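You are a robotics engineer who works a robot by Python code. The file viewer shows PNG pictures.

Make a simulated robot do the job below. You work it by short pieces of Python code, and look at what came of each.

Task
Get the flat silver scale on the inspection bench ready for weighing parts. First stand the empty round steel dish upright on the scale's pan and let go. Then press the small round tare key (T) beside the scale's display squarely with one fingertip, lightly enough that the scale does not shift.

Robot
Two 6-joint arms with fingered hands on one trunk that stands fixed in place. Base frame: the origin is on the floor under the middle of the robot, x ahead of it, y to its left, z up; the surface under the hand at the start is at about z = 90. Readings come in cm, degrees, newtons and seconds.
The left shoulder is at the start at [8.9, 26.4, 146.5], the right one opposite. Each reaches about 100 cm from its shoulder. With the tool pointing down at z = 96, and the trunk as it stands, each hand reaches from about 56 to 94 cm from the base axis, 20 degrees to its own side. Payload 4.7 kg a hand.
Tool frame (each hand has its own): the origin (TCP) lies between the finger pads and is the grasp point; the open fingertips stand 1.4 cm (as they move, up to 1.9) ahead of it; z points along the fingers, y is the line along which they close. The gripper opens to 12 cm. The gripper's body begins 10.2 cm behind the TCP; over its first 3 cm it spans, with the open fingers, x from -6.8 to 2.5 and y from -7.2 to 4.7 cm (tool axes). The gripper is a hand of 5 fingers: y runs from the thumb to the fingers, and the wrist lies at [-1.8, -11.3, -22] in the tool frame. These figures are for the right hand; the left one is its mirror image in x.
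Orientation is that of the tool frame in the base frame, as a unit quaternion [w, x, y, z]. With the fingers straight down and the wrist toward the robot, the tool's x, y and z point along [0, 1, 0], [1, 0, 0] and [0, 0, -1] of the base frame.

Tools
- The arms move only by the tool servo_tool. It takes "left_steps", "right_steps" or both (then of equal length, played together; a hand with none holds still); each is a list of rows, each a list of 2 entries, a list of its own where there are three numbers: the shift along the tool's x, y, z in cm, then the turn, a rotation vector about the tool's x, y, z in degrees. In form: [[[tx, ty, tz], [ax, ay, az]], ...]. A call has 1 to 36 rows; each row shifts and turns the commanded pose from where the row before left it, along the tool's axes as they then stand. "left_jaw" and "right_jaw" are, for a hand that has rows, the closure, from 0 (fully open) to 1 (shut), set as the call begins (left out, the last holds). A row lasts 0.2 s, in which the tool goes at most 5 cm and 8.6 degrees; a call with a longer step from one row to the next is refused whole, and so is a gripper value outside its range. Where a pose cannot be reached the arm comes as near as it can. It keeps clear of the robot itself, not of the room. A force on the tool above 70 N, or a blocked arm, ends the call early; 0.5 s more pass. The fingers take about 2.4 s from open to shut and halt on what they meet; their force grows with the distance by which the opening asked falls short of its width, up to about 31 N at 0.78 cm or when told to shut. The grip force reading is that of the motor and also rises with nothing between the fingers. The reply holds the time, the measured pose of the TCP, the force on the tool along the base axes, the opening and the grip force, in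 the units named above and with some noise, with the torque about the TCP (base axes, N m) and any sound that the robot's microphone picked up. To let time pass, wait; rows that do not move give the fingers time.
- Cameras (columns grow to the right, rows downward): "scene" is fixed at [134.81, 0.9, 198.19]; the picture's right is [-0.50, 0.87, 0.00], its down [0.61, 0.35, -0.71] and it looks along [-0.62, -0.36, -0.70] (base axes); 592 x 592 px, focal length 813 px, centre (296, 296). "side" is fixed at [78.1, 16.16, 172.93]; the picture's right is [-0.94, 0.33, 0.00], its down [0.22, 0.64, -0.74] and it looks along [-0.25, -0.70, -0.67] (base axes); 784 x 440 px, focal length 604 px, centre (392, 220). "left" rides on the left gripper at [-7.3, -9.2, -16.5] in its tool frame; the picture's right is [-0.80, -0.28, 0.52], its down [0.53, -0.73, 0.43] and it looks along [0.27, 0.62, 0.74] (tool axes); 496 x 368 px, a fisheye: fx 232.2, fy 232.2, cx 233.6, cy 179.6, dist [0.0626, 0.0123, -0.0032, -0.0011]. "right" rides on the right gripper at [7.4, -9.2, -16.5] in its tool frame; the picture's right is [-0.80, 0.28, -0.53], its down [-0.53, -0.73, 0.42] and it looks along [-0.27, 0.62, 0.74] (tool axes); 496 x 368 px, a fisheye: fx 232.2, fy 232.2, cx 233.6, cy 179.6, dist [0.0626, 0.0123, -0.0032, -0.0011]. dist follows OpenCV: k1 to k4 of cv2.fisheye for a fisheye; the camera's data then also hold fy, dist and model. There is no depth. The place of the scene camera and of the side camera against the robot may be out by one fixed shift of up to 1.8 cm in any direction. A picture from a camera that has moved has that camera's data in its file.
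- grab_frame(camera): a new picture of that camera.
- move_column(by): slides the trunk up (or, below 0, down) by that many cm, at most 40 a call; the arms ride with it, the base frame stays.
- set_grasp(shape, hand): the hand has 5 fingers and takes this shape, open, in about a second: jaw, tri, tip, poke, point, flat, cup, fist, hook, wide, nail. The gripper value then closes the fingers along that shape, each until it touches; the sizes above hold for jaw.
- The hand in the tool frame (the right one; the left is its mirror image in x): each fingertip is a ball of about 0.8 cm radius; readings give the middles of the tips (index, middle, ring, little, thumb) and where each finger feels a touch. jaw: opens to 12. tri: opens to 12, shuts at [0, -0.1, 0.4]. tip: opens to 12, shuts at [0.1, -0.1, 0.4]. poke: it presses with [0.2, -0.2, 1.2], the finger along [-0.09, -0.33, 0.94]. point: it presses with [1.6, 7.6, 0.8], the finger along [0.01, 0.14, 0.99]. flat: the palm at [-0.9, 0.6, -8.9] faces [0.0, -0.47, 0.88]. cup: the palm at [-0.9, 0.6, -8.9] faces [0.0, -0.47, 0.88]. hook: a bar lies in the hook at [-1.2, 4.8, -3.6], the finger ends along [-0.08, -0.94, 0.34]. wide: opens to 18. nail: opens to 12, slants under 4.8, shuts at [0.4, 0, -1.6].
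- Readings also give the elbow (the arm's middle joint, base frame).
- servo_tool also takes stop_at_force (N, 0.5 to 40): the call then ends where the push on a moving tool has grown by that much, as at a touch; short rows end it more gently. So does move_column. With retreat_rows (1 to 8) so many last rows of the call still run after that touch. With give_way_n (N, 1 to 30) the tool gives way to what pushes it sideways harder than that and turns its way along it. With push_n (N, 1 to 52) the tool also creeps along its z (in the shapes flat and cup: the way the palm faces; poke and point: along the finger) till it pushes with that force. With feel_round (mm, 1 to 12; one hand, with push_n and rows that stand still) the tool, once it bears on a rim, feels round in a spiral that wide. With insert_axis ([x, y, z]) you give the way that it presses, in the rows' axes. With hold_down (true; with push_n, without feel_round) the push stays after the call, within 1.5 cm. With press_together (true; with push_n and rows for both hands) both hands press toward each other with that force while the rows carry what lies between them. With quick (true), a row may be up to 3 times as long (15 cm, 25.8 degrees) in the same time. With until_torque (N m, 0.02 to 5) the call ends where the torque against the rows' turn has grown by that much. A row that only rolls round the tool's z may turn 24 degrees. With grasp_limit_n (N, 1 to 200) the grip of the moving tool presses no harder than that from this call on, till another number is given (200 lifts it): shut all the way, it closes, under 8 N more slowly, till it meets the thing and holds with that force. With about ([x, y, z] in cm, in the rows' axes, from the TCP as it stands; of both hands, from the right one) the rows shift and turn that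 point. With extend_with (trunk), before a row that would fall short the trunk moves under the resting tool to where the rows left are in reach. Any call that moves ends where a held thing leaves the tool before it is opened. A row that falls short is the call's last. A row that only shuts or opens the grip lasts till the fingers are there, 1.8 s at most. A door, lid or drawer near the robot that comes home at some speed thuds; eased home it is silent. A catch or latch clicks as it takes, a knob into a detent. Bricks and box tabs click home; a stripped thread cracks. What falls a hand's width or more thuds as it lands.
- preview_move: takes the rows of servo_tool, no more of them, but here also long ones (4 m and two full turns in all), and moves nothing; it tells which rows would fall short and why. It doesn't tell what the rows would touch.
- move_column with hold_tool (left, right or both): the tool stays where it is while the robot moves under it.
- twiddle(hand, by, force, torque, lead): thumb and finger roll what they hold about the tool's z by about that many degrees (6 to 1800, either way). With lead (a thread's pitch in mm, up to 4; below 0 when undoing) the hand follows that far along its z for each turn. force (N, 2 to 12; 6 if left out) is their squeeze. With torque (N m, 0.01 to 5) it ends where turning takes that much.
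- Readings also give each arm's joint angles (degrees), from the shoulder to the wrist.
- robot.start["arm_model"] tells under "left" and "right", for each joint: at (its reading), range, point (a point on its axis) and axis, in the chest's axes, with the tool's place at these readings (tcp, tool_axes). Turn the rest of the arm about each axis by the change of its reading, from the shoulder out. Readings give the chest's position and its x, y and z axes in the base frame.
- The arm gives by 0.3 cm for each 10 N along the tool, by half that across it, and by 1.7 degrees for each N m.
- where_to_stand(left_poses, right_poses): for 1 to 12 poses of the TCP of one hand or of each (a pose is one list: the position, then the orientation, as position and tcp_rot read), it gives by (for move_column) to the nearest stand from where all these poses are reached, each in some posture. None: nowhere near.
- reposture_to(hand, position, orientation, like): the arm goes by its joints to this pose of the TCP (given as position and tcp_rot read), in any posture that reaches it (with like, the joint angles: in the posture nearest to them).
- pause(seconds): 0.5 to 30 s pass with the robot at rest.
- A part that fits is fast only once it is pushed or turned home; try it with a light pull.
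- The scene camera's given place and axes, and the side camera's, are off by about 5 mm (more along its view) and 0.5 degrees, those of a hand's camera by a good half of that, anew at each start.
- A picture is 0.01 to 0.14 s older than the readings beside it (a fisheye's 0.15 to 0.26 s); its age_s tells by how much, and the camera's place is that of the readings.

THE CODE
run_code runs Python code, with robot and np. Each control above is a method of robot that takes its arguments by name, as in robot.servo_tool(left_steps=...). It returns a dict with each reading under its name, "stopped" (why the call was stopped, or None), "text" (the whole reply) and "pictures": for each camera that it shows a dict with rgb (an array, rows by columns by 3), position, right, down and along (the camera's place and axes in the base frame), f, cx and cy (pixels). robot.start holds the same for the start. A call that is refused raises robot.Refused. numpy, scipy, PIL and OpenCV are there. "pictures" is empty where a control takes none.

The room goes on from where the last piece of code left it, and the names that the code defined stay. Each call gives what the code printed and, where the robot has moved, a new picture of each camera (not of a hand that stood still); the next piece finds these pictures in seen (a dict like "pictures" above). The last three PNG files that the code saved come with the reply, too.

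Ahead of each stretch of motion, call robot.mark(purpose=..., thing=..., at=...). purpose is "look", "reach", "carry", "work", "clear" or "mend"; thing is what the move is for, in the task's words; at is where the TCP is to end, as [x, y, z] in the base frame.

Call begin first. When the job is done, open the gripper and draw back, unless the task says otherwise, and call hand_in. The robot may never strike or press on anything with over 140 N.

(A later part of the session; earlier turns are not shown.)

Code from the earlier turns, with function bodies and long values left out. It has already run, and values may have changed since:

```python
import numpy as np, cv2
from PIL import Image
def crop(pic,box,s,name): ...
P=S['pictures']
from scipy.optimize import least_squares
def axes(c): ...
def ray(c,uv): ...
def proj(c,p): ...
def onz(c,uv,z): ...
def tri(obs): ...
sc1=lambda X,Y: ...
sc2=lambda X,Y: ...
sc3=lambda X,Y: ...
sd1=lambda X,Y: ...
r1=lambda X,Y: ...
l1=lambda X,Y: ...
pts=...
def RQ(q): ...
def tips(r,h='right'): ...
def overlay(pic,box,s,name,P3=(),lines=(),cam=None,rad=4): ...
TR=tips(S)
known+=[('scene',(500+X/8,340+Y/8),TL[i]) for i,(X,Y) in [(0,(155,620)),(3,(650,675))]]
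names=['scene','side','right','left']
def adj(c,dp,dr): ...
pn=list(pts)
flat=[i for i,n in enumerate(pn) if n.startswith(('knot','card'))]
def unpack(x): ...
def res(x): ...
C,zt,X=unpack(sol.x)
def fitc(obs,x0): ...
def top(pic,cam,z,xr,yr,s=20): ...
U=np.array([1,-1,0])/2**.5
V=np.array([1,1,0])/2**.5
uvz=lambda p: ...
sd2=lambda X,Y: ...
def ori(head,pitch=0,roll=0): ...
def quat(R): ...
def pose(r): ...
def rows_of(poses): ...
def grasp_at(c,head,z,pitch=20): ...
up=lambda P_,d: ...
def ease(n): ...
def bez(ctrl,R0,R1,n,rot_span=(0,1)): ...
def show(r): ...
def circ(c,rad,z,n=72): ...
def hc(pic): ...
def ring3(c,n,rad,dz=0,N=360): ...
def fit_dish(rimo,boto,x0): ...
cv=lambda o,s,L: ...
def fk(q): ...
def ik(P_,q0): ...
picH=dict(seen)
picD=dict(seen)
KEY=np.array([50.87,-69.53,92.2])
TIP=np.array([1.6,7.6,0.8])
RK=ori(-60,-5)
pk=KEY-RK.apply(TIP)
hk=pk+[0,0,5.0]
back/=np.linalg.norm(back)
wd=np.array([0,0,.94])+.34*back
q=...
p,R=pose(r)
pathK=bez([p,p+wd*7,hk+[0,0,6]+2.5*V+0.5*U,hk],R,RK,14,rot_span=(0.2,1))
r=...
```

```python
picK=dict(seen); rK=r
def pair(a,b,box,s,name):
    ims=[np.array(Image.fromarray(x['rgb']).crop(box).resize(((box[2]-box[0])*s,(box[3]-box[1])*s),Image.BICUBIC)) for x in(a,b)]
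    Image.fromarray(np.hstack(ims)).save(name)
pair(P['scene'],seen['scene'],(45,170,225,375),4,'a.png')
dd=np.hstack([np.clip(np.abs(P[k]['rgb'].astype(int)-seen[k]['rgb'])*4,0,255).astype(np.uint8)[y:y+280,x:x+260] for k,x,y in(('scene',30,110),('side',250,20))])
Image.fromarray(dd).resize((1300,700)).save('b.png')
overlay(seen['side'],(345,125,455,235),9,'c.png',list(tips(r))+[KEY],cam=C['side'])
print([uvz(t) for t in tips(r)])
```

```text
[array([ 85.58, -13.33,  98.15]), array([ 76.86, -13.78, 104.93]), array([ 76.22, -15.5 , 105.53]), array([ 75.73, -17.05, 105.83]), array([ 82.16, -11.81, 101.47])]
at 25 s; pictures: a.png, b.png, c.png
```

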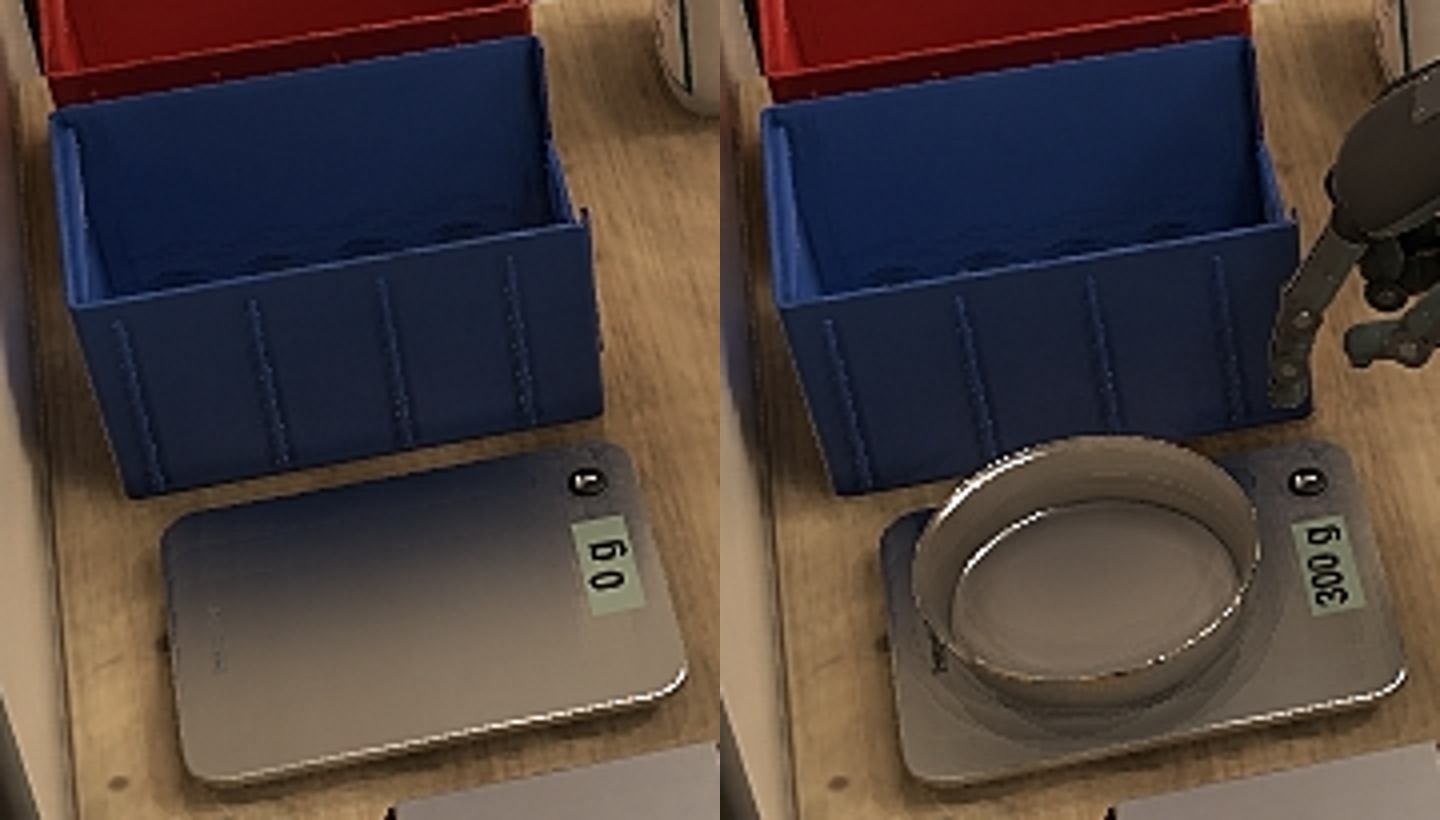

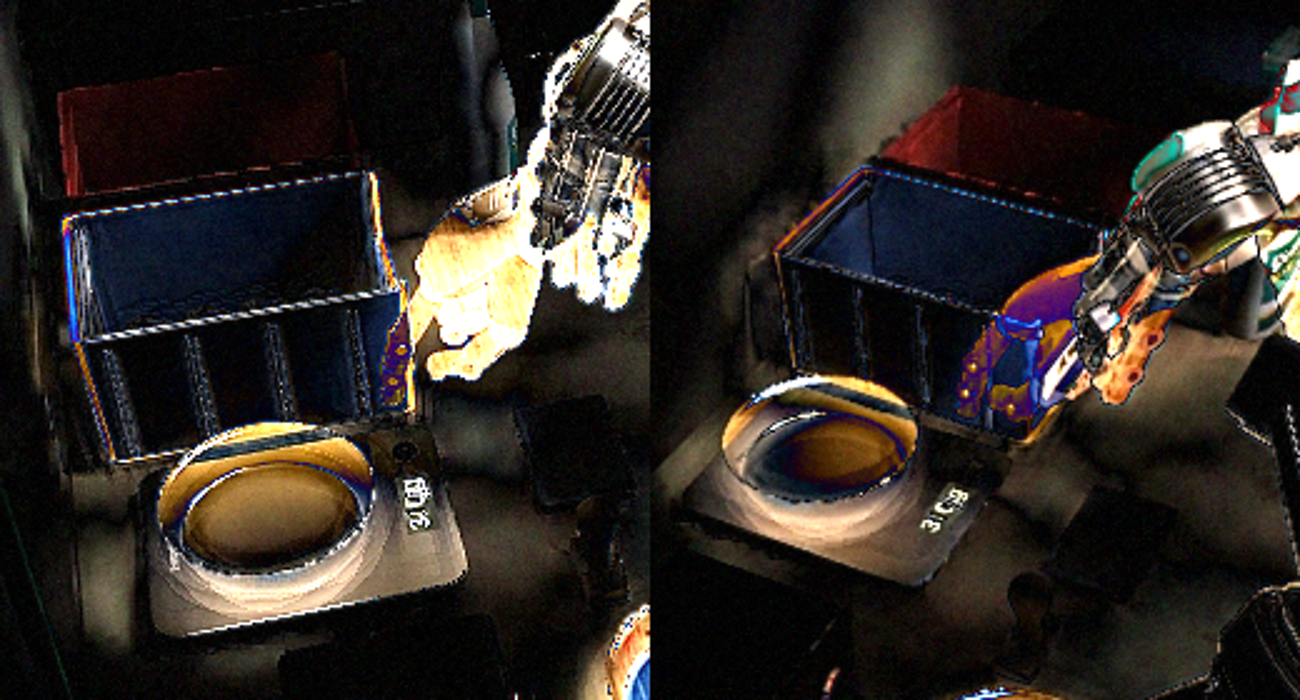

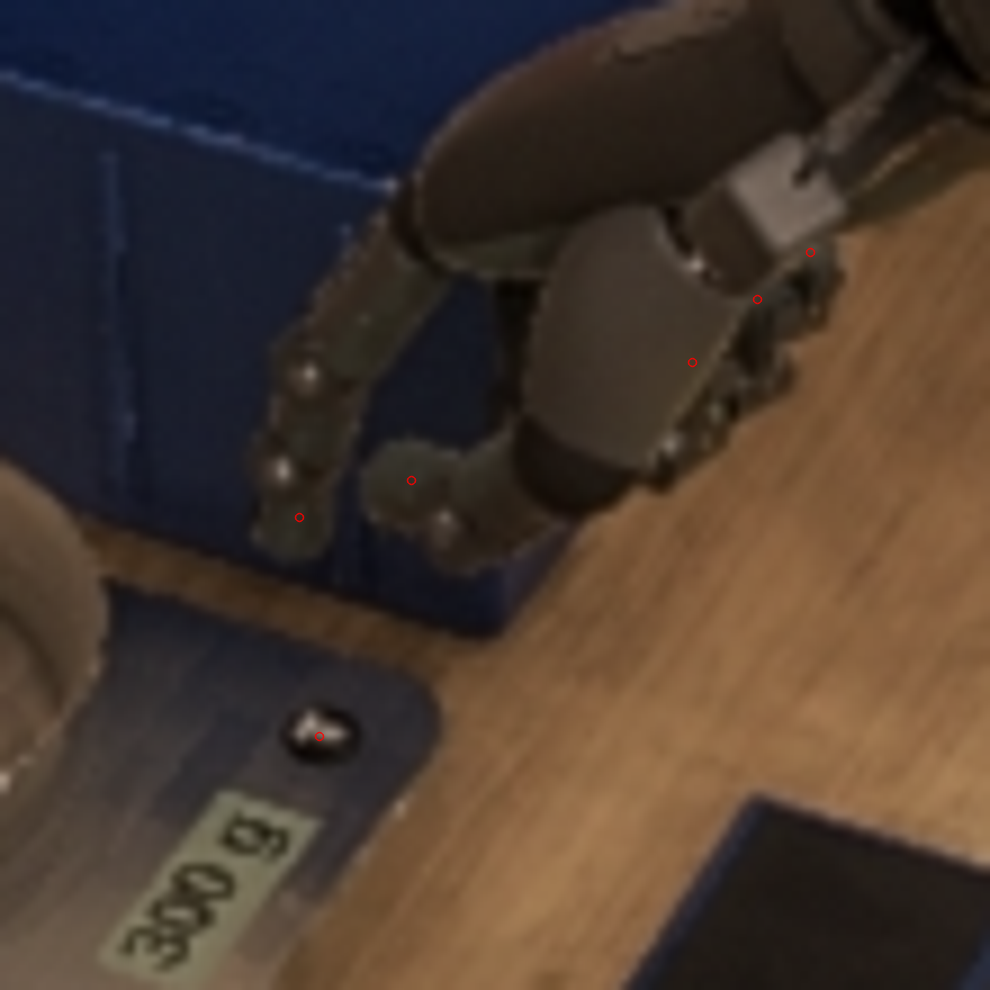

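```python
overlay(seen['scene'],(165,225,235,335),9,'a.png',list(tips(r))+[KEY],cam=C['scene'])
dp=[X[pn.index(k)] for k in('dispA','dispB','dispC','dispD')]
overlay(seen['right'],(145,120,265,210),9,'b.png',list(tips(r))+[KEY]+dp,cam=hc(seen['right']))
overlay(picD['right'],(165,235,295,345),8,'c.png',[KEY]+dp,cam=hc(picD['right']))
```

```text
at 25 s; pictures: a.png, b.png, c.png
```

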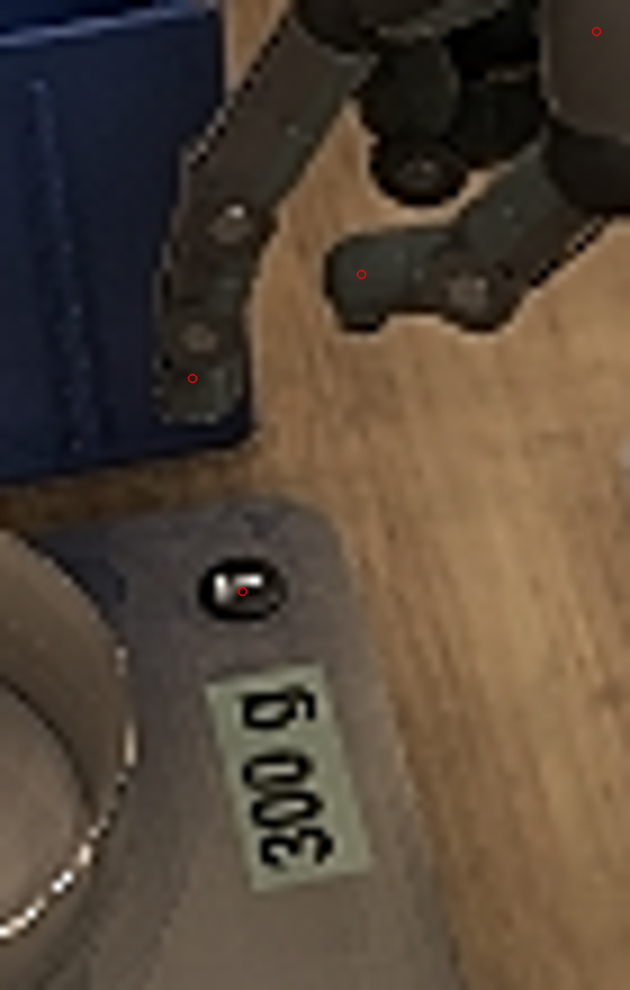

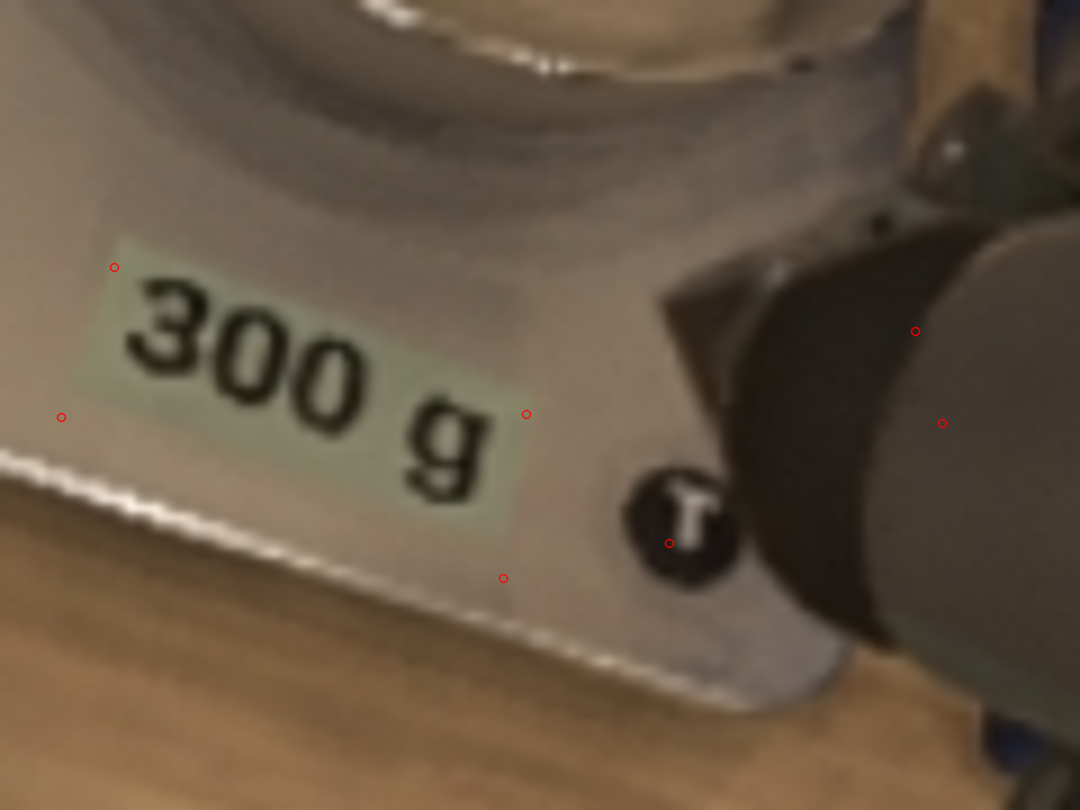

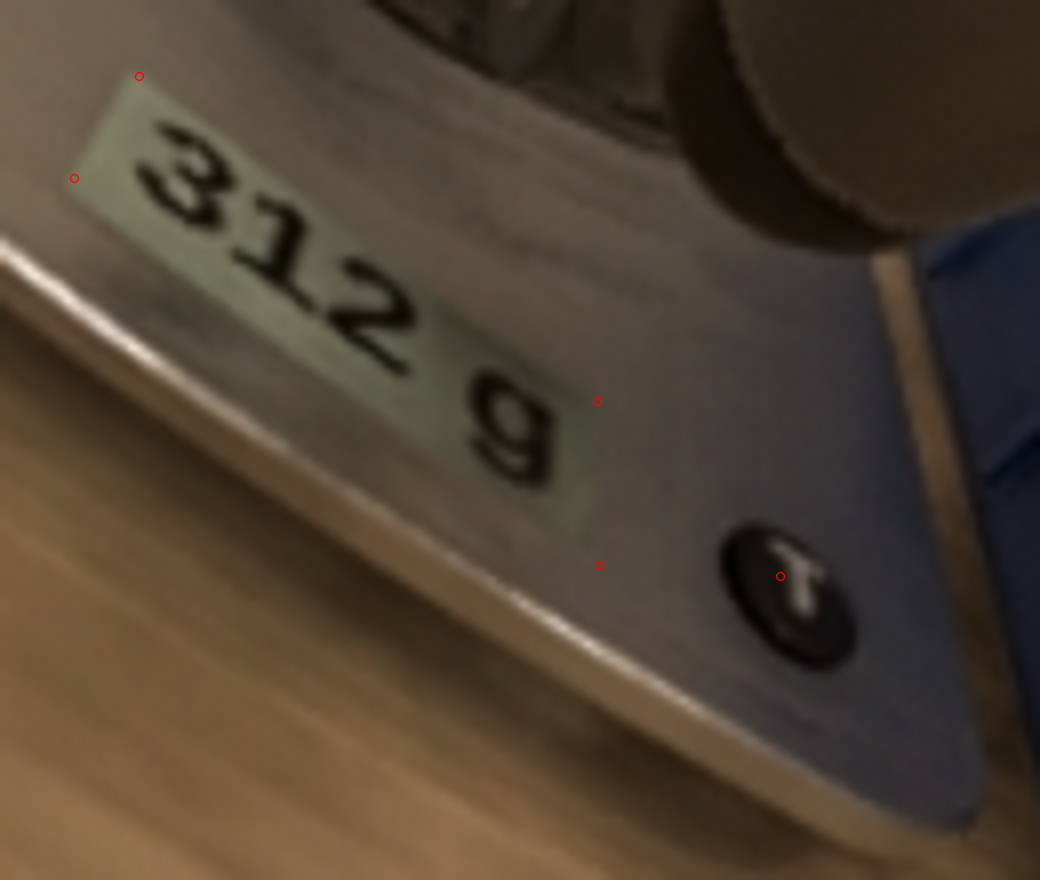

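```python
PP=dict(P); PP.update(rH=picH['right'],rD=picD['right'],rK=picK['right'])
pts2={k:dict(v) for k,v in pts.items()}
fH=lambda a,b:(85+a/5,145+b/5); fD=lambda a,b:(165+a/8,235+b/8); fK=lambda a,b:(145+a/9,120+b/9)
pts2['key']=dict(scene=(165+241/9,225+587/9),side=(345+321/9,125+732/9),rH=fH(744,950),rD=fD(793,587),rK=fK(686,521))
for n,h,d,k in [('dispA',(634,843),(594,396),(533,388)),('dispB',(616,931),(586,541),(507,537)),('dispC',(313,733),(69,175),(73,385)),('dispD',(361,654),(132,68),(121,238))]:
    pts2[n].update(rH=fH(*h),rD=fD(*d),rK=fK(*k))
TK=tips(rK)
known2=known+[('scene',(165+196/9,225+384/9),TK[0]),('side',(345+292/9,125+523/9),TK[0]),('scene',(165+364/9,225+275/9),TK[4]),('side',(345+404/9,125+482/9),TK[4]),
 ('right',r1(982,583),TR[0]),('right',r1(1057,634),TR[1]),('right',r1(1141,671),TR[2])]
def unpack2(x):
    sh=x[:3]; Cc={}
    for i,k in enumerate(names):
        v=x[3+6*i:9+6*i]
        if k=='right':
            for j,kk in enumerate(('right','rH','rD','rK')):
                A=axes(PP[kk]); e=x[28+6*j:34+6*j]; Cc[kk]=adj(PP[kk],v[:3]@A+e[:3],v[3:]@A+e[3:])
        else: Cc[k]=adj(PP[k],v[:3]+(sh if i<2 else 0),v[3:])
    return Cc,x[27],x[52:].reshape(-1,3)
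def res2(x):
    Cc,zt,Xx=unpack2(x); o=[x[:3]/1.0,x[28:52]/np.tile([.05]*3+[.1]*3,4)]
    for i in range(4):
        v=x[3+6*i:9+6*i]; o+= [v[:3]/(0.5 if i<2 else .3),v[3:]/(0.4 if i<2 else .3)]
    for n,pp in zip(pn,Xx):
        for k,uv in pts2[n].items(): o.append((proj(Cc[k],pp)-uv)/0.6)
    for k,uv,pp in known2: o.append((proj(Cc[k],pp)-uv)/1.0)
    o.append((Xx[flat,2]-zt)/0.05); o.append([(zt-90)/0.7])
    return np.concatenate(o)
s2=least_squares(res2,np.r_[np.zeros(27),90.3,np.zeros(24),X.ravel()],loss='soft_l1')
C2,zt2,X2=unpack2(s2.x); print(s2.cost,zt2,s2.x[3:27].reshape(4,6))
for n in('key','dispA','dispB','dispC','dispD'): print(n,X2[pn.index(n)],uvz(X2[pn.index(n)]))
K2=X2[pn.index('key')]; print({k:proj(C2[k],K2)-uv for k,uv in pts2['key'].items()})
print([np.round(proj(C2[k],pp)-uv,1) for k,uv,pp in known2[-7:]]); print('index',TK[0])
```

```text
22.626767395334806 89.92206367307544 [[-0.18  0.31  0.21  0.01 -0.24  0.16]
 [ 0.06 -0.22 -0.54  0.29 -0.17  0.54]
 [-0.44  0.43  0.13  0.09 -0.21 -0.21]
 [-0.05 -0.11  0.15 -0.17  0.02 -0.01]]
key [ 50.57 -69.93  91.86] [ 85.2  -13.69  91.86]
dispA [ 53.22 -68.99  91.72] [ 86.42 -11.15  91.72]
dispB [ 51.57 -67.28  91.77] [ 84.03 -11.11  91.77]
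dispC [ 55.75 -63.06  91.78] [84.01 -5.17 91.78]
dispD [ 57.39 -64.72  91.72] [86.34 -5.18 91.72]
{'scene': array([-0.04, -0.04]), 'side': array([0.2 , 0.09]), 'rH': array([0.32, 0.35]), 'rD': array([-0.43, -0.38]), 'rK': array([ 0.1 , -0.04])}
[array([-0. , -0.8]), array([ 0.4, -0.8]), array([ 0.1, -0.2]), array([ 0.4, -0.4]), array([-0.2, -0.1]), array([-1.5, -0.1]), array([-0.4,  0.6])]
index [ 51.09 -69.94  98.15]
at 25 s; pictures: none, as the robot has not moved
```

```python
KEY=np.array([50.6,-69.9,91.88]); p,R=pose(r)
d=KEY+[0,0,0.8+0.8]-tips(r)[0]; print(d)
path=bez([p,p+[d[0],d[1],-2],p+d],R,R,6)
robot.mark(purpose='reach',thing='tare key (T)',at=(p+d).tolist())
r=robot.servo_tool(right_steps=rows_of(path)); show(r); print(tips(r)[0])
f1=robot.grab_frame(camera='scene')['pictures']['scene']; f2=robot.grab_frame(camera='side')['pictures']['side']
overlay(f1,(165,245,235,335),9,'a.png',[tips(r)[0],KEY],[np.array([KEY,KEY+[0,0,3]])],cam=C2['scene'])
overlay(f2,(345,150,435,235),9,'b.png',[tips(r)[0],KEY],[np.array([KEY,KEY+[0,0,3]])],cam=C2['side'])
```

```text
[-0.49  0.04 -4.67]
stopped: None
clock: 27.0
right_position: [45.39, -63.86, 93.96]
right_tcp_rot: [-0.043, 0.965, 0.258, -0.011]
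right_ft_force: [-0.7, -0.1, 0.1]
right_torque: [-0.01, 0.01, 0.0]
right_finger_gap: 0.0
right_grip_force: 0.0
right_shape: point
right_fingertips: [[1.59, 7.46, -0.01], [-1.14, -0.82, -6.75], [-2.92, -1.08, -7.46], [-4.4, -1.17, -8.05], [2.09, 3.63, -3.23]]
right_joint angles: [-6.1, 49.0, 0.0, 104.3, 18.8, -82.1, 70.2]
right_elbow: [6.41, -58.7, 117.14]
right joints allow a turn about the tool's z of: [50.0, -170.0]
trunk travel left (down, up): [-93.1, 0.9]
chest position: [0.53, -0.35, 145.56]
[ 50.48 -69.51  93.31]
at 27 s; pictures: scene, right, side, a.png, b.png
```

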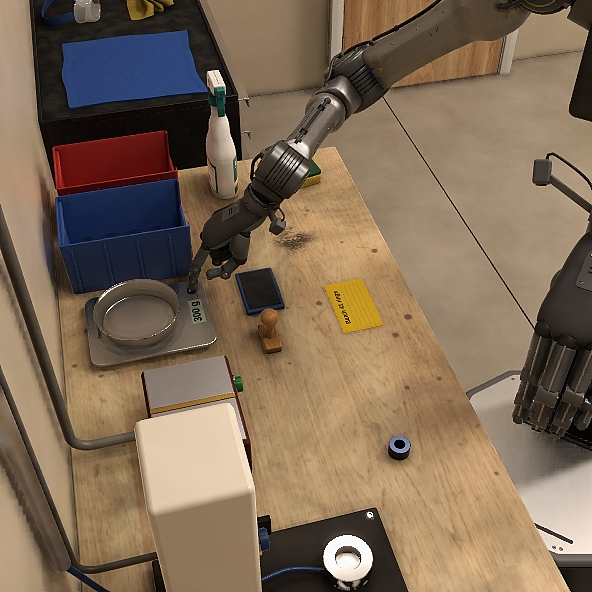

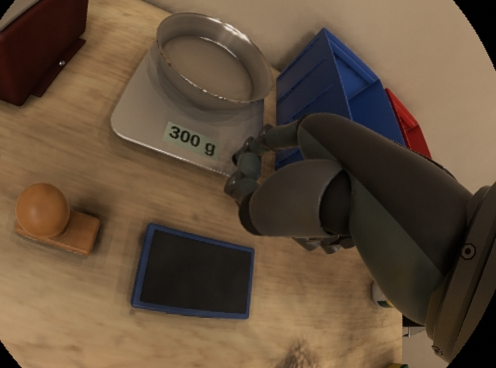

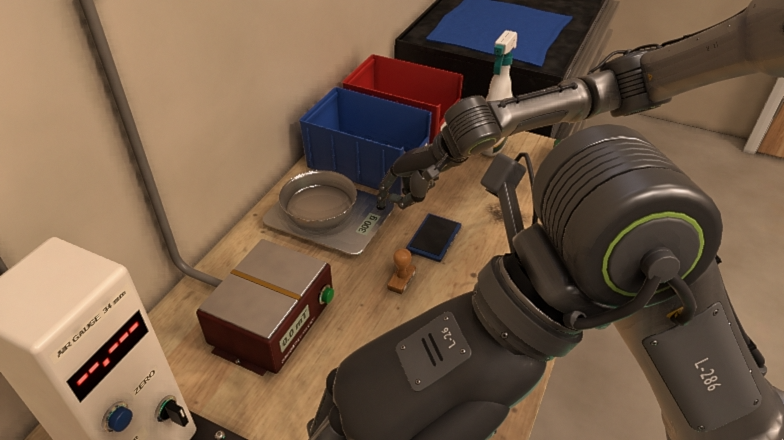

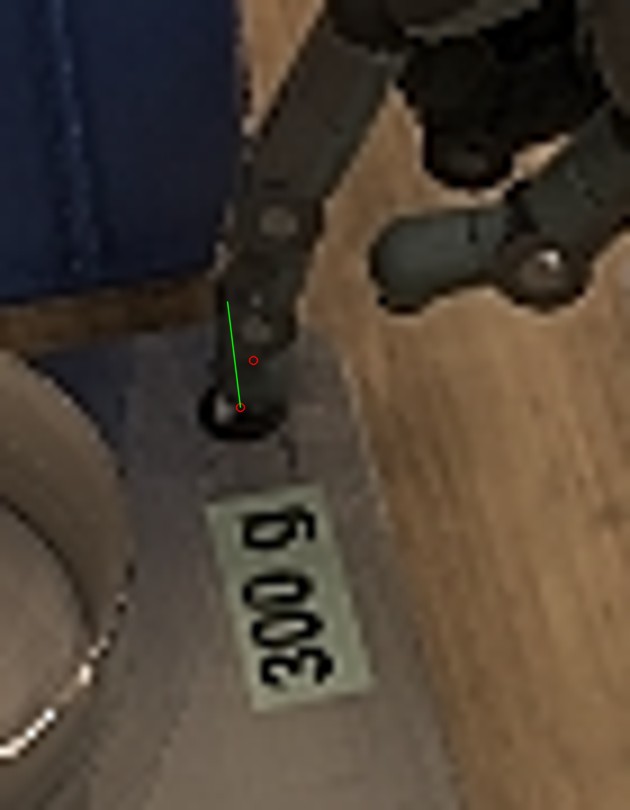

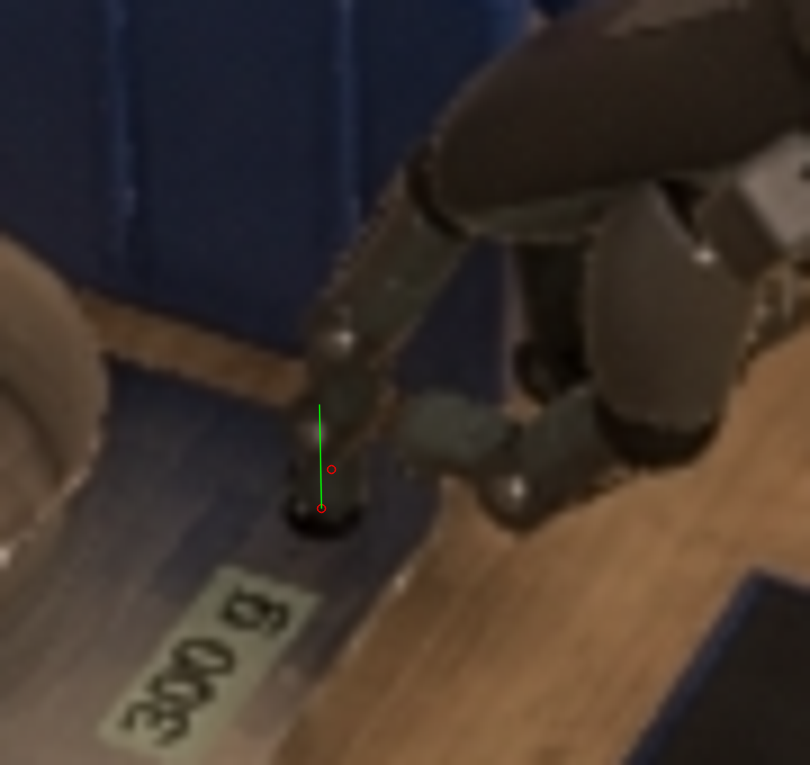

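```python
p,R=pose(r)
w=[[.04,-.2,-.08],[.03,-.15,-.1]]+[[0,0,-.07]]*20+[[0,0,0],[0,0,.6],[0,0,1.2],[0,0,1.2]]
rows=[[R.inv().apply(x).tolist(),[0,0,0]] for x in w]
robot.mark(purpose='work',thing='tare key (T)',at=(p+[.07,-.35,-.8]).tolist())
r=robot.servo_tool(right_steps=rows,stop_at_force=3.0,retreat_rows=4); show(r); print(tips(r)[0])
```

```text
stopped: None
clock: 32.1
right_position: [45.32, -64.08, 96.19]
right_tcp_rot: [-0.042, 0.965, 0.26, -0.011]
right_ft_force: [0.1, 0.6, -0.3]
right_torque: [0.0, 0.03, 0.0]
right_finger_gap: 11.44
right_grip_force: 0.1
right_shape: point
right_fingertips: [[1.64, 7.4, -0.02], [-1.14, -0.82, -6.75], [-2.92, -1.08, -7.46], [-4.4, -1.17, -8.05], [2.09, 3.63, -3.23]]
right_joint angles: [-6.3, 52.0, 0.0, 106.6, 21.4, -83.4, 71.6]
right_elbow: [5.96, -60.22, 118.97]
right joints allow a turn about the tool's z of: [40.0, -170.0]
a touch in row 16; it went on from row 23
trunk travel left (down, up): [-93.1, 0.9]
chest position: [0.53, -0.36, 145.56]
heard: click
[ 50.44 -69.63  95.57]
at 32 s; pictures: scene, right, side
```

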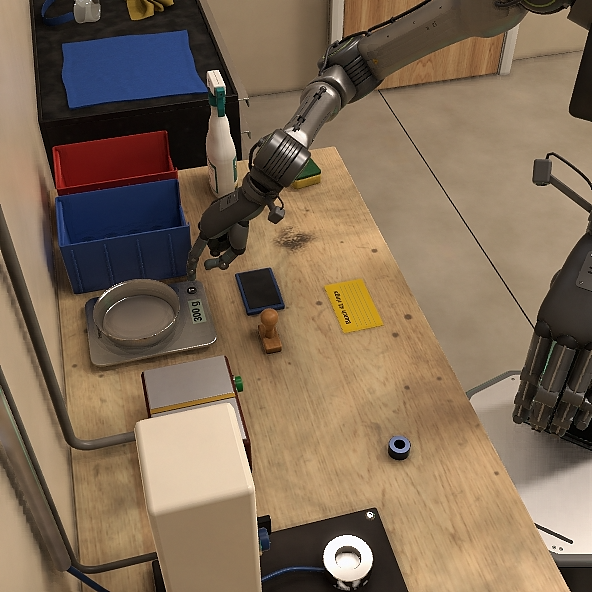

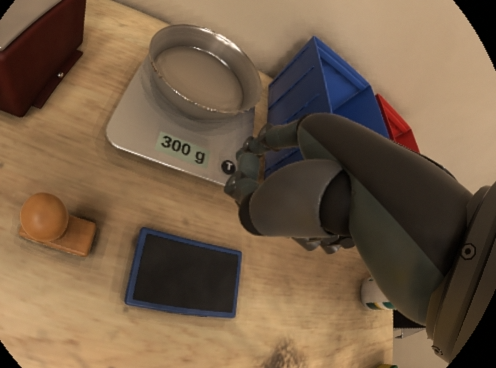

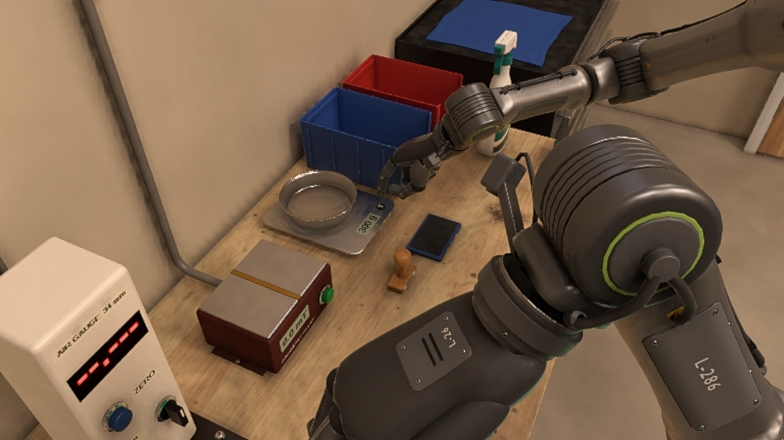

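```python
r=robot.pause(seconds=2.0); show(r)
f1=robot.grab_frame(camera='right')['pictures']['right']
crop(f1,(100,20,290,200),5,'a.png')
```

```text
stopped: None
clock: 34.1
right_position: [45.33, -64.05, 96.21]
right_tcp_rot: [-0.042, 0.964, 0.261, -0.01]
right_ft_force: [1.2, -0.1, 0.7]
right_mean force: [0.26, 0.03, -0.06]
right_torque: [0.04, 0.01, 0.02]
right_finger_gap: 11.44
right_grip_force: 0.0
right_shape: point
right_fingertips: [[1.64, 7.4, -0.02], [-1.14, -0.82, -6.75], [-2.92, -1.08, -7.46], [-4.4, -1.17, -8.05], [2.09, 3.63, -3.23]]
right_joint angles: [-6.3, 52.0, 0.0, 106.6, 21.5, -83.5, 71.6]
right_elbow: [5.96, -60.22, 118.97]
trunk travel left (down, up): [-93.1, 0.9]
chest position: [0.52, -0.36, 145.56]
at 34 s; pictures: scene, side, a.png
```

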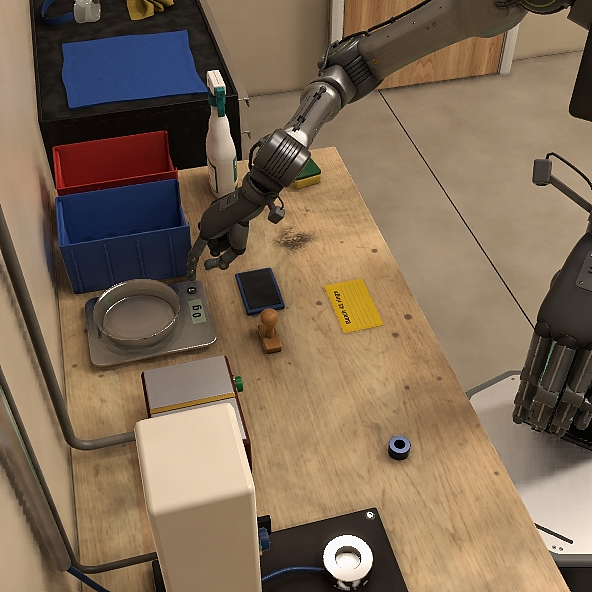

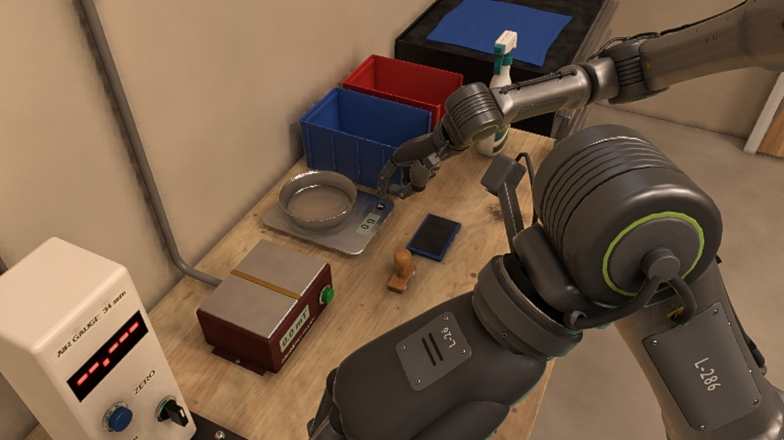

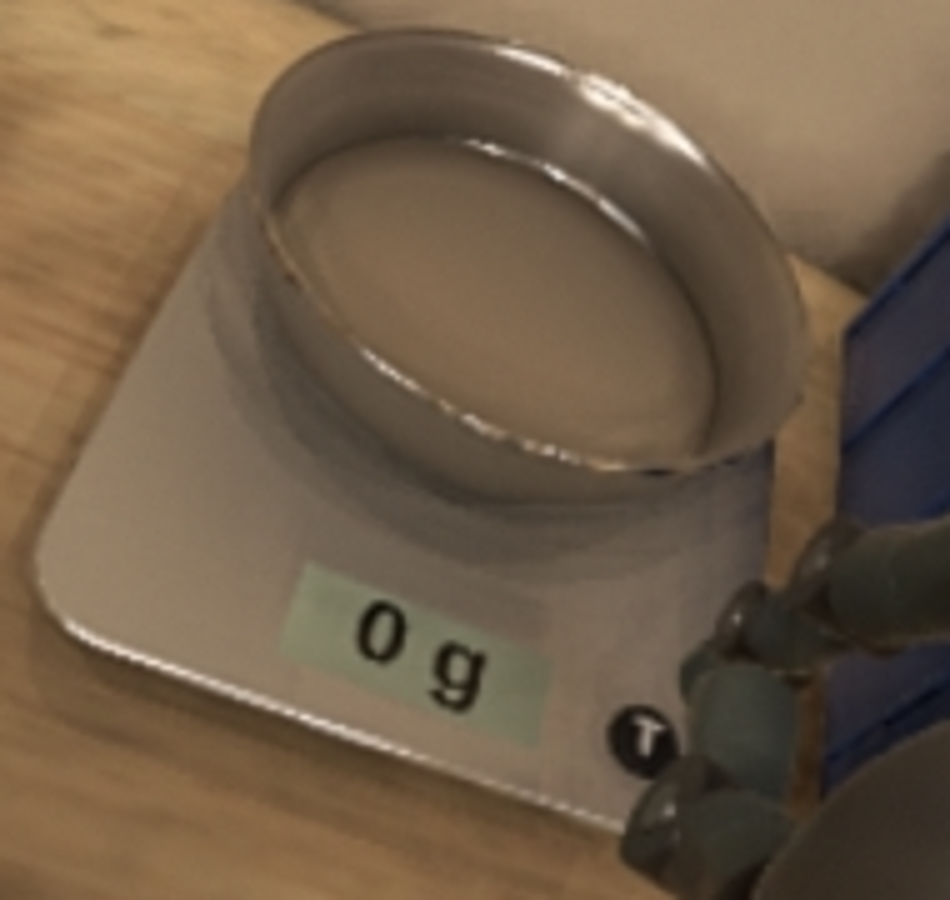

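```python
p,R=pose(r)
pe=p-9*U+5*V+[0,0,14]; Re=ori(-45,5)
path=bez([p,p+[0,0,7]-2*U,pe],R,Re,9,rot_span=(0.25,1))
pv=robot.preview_move(right_steps=rows_of(path)); print(pv['text'])
q=r['right_joint angles']
for P_ in path[::3]:
    q,c=ik(P_,q); print(uvz(fk(q)[2][3]),np.round(q))
if pv['text'].startswith('every row is in reach'):
    robot.mark(purpose='clear',thing='tare key (T)',at=pe.tolist())
    r=robot.servo_tool(right_steps=rows_of(path),right_jaw=0.0); show(r)
    if r['stopped'] is None:
        r=robot.set_grasp(shape='jaw',hand='right'); show(r)
f1=robot.grab_frame(camera='scene')['pictures']['scene']
pair(P['scene'],f1,(45,170,225,375),4,'a.png')
Image.fromarray(np.clip(np.abs(P['scene']['rgb'].astype(int)-f1['rgb'])*3,0,255).astype(np.uint8)).resize((1000,1000)).save('b.png')
```

```text
every row is in reach
right fingertips at the last pose, as now bent (base frame): [[49.0, -58.3, 110.8], [40.9, -54.0, 116.9], [39.3, -54.9, 117.5], [38.2, -56.0, 118.1], [46.5, -55.1, 113.7]]
[ 47.19 -38.11 118.89] [ -6.  52.   0. 106.  22. -83.  71.]
[ 48.38 -39.87 121.84] [ -7.  57.   0. 114.  26. -88.  76.]
[ 48.72 -41.81 124.62] [-10.  61.   0. 128.  24. -92.  77.]
[ 48.9  -41.46 124.36] [ -9.  61.   0. 137.  22. -97.  76.]
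stopped: None
clock: 36.4
right_position: [42.6, -54.36, 110.19]
right_tcp_rot: [0.04, 0.924, 0.379, 0.018]
right_ft_force: [0.7, -0.4, 0.4]
right_torque: [0.04, 0.0, 0.03]
right_finger_gap: 11.44
right_grip_force: 0.0
right_shape: point
right_fingertips: [[1.64, 7.4, -0.02], [-1.14, -0.82, -6.75], [-2.92, -1.08, -7.46], [-4.4, -1.17, -8.05], [2.09, 3.63, -3.23]]
right_joint angles: [-8.8, 60.5, 0.0, 137.8, 20.8, -97.7, 76.0]
right_elbow: [5.0, -64.17, 124.0]
right joints allow a turn about the tool's z of: [10.0, -70.0]
trunk travel left (down, up): [-93.1, 0.9]
chest position: [0.51, -0.33, 145.56]
stopped: None
clock: 37.3
right_position: [42.62, -54.32, 110.14]
right_tcp_rot: [0.04, 0.924, 0.381, 0.017]
right_ft_force: [-0.8, 0.8, 0.0]
right_torque: [0.01, 0.02, 0.01]
right_finger_gap: 11.3
right_grip_force: 0.1
right_shape: jaw
right_fingertips: [[0.75, 6.79, 0.4], [-1.23, 5.9, 0.52], [-3.22, 5.93, 0.22], [-5.07, 5.55, -1.74], [0.15, -6.49, 0.3]]
right_joint angles: [-8.7, 60.3, 0.0, 137.8, 20.7, -97.7, 75.8]
right_elbow: [5.13, -64.02, 124.22]
trunk travel left (down, up): [-93.1, 0.9]
chest position: [0.51, -0.35, 145.56]
at 37 s; pictures: scene, right, side, a.png, b.png
```

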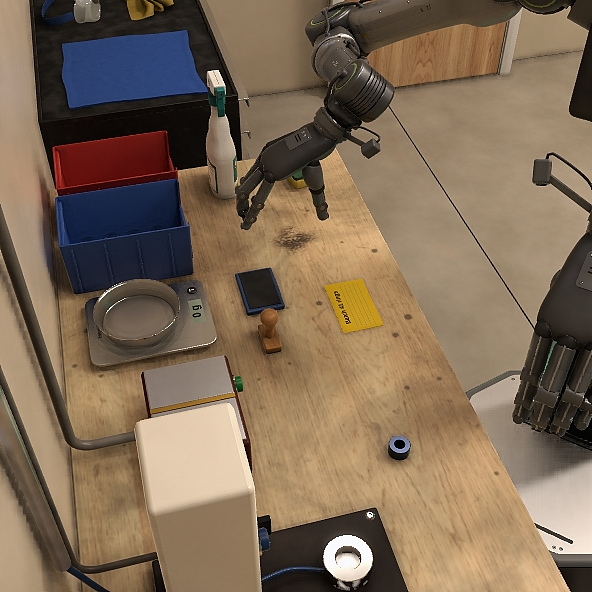

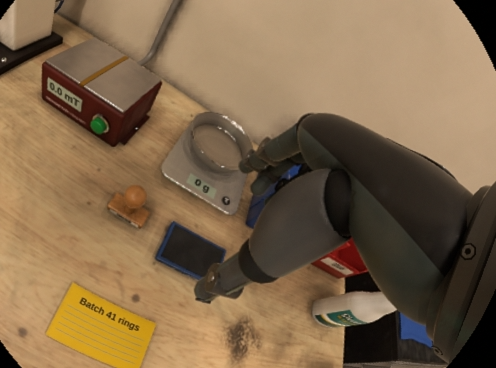

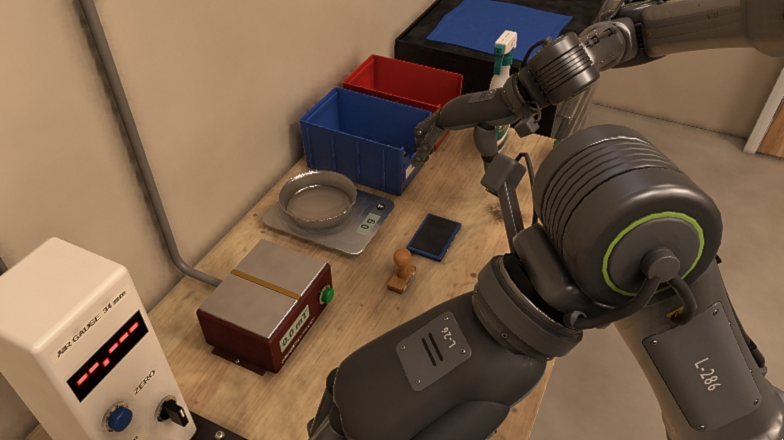

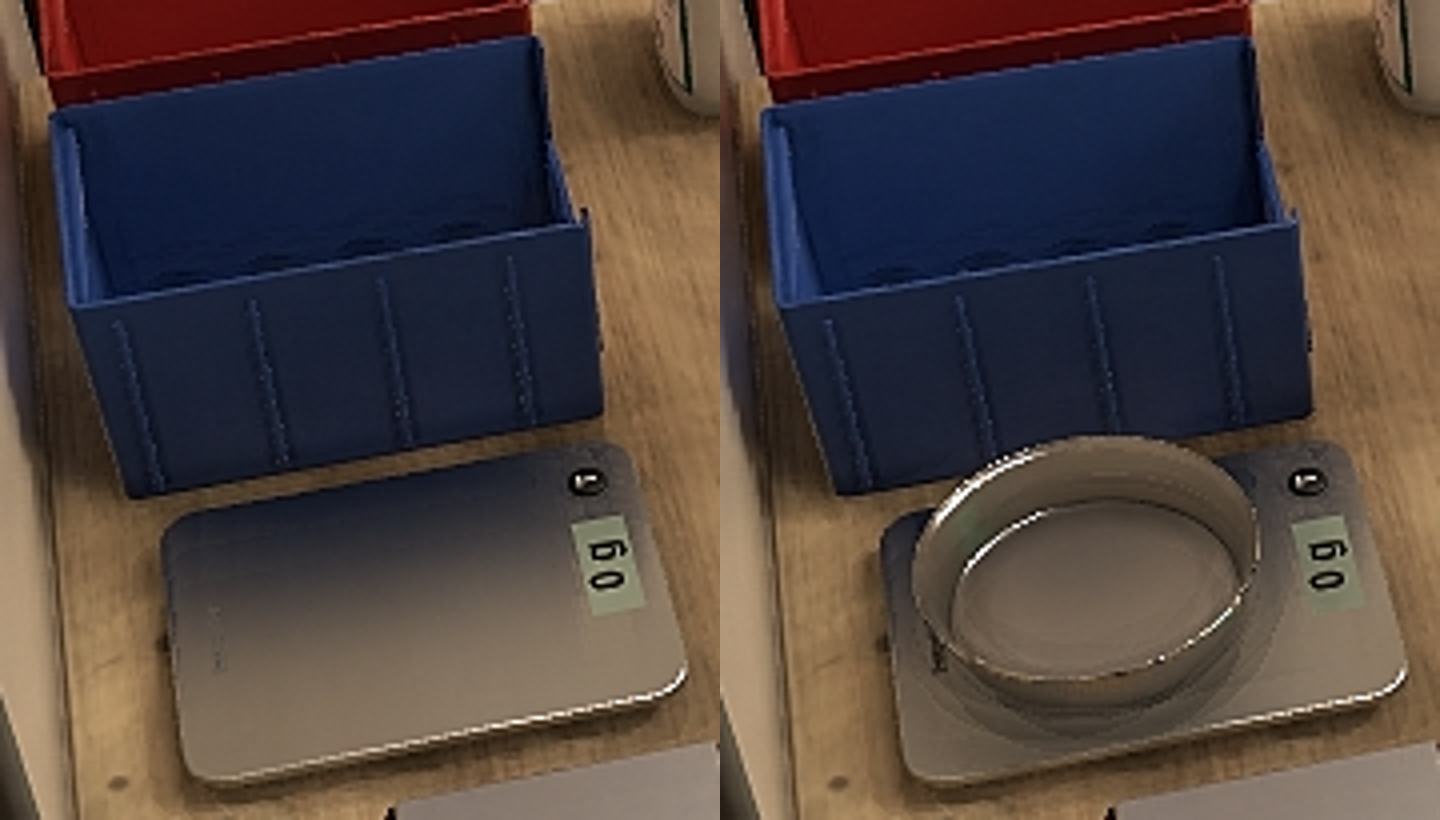

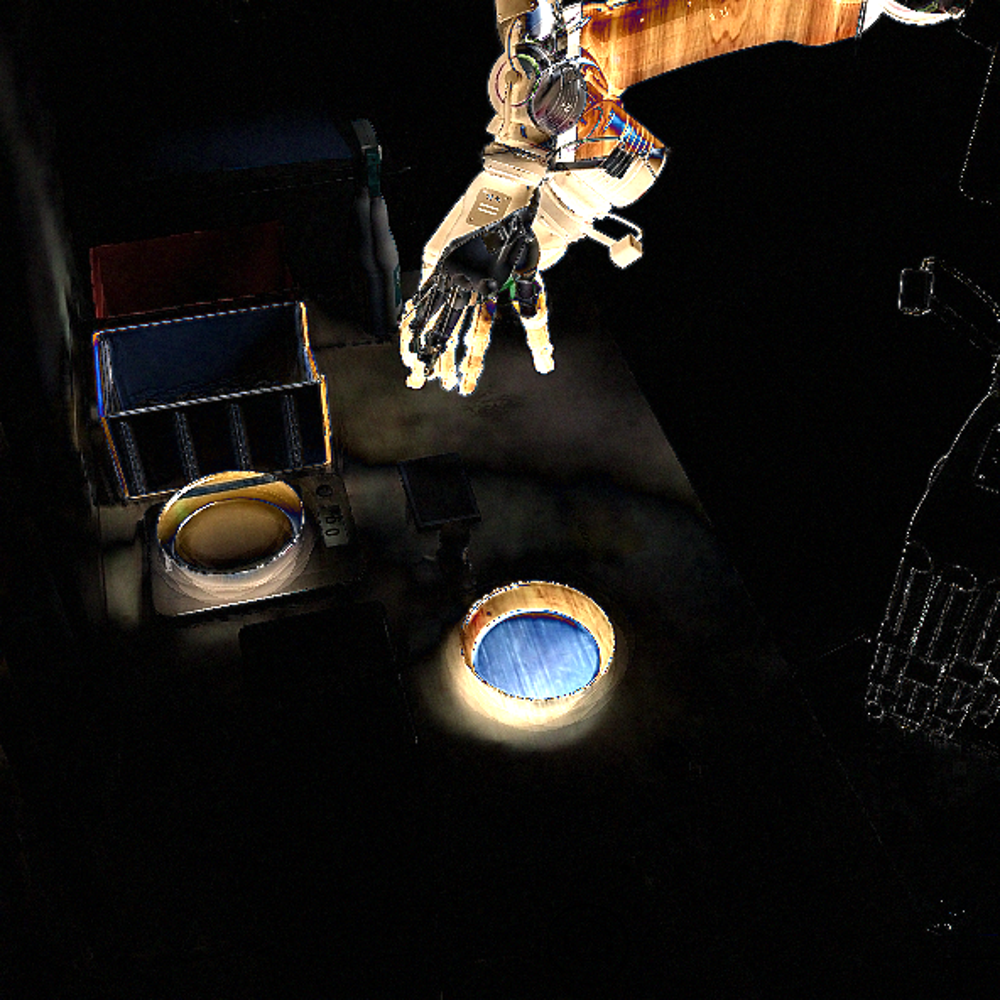

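Request:
hand_in()

```text
Handed in.
```

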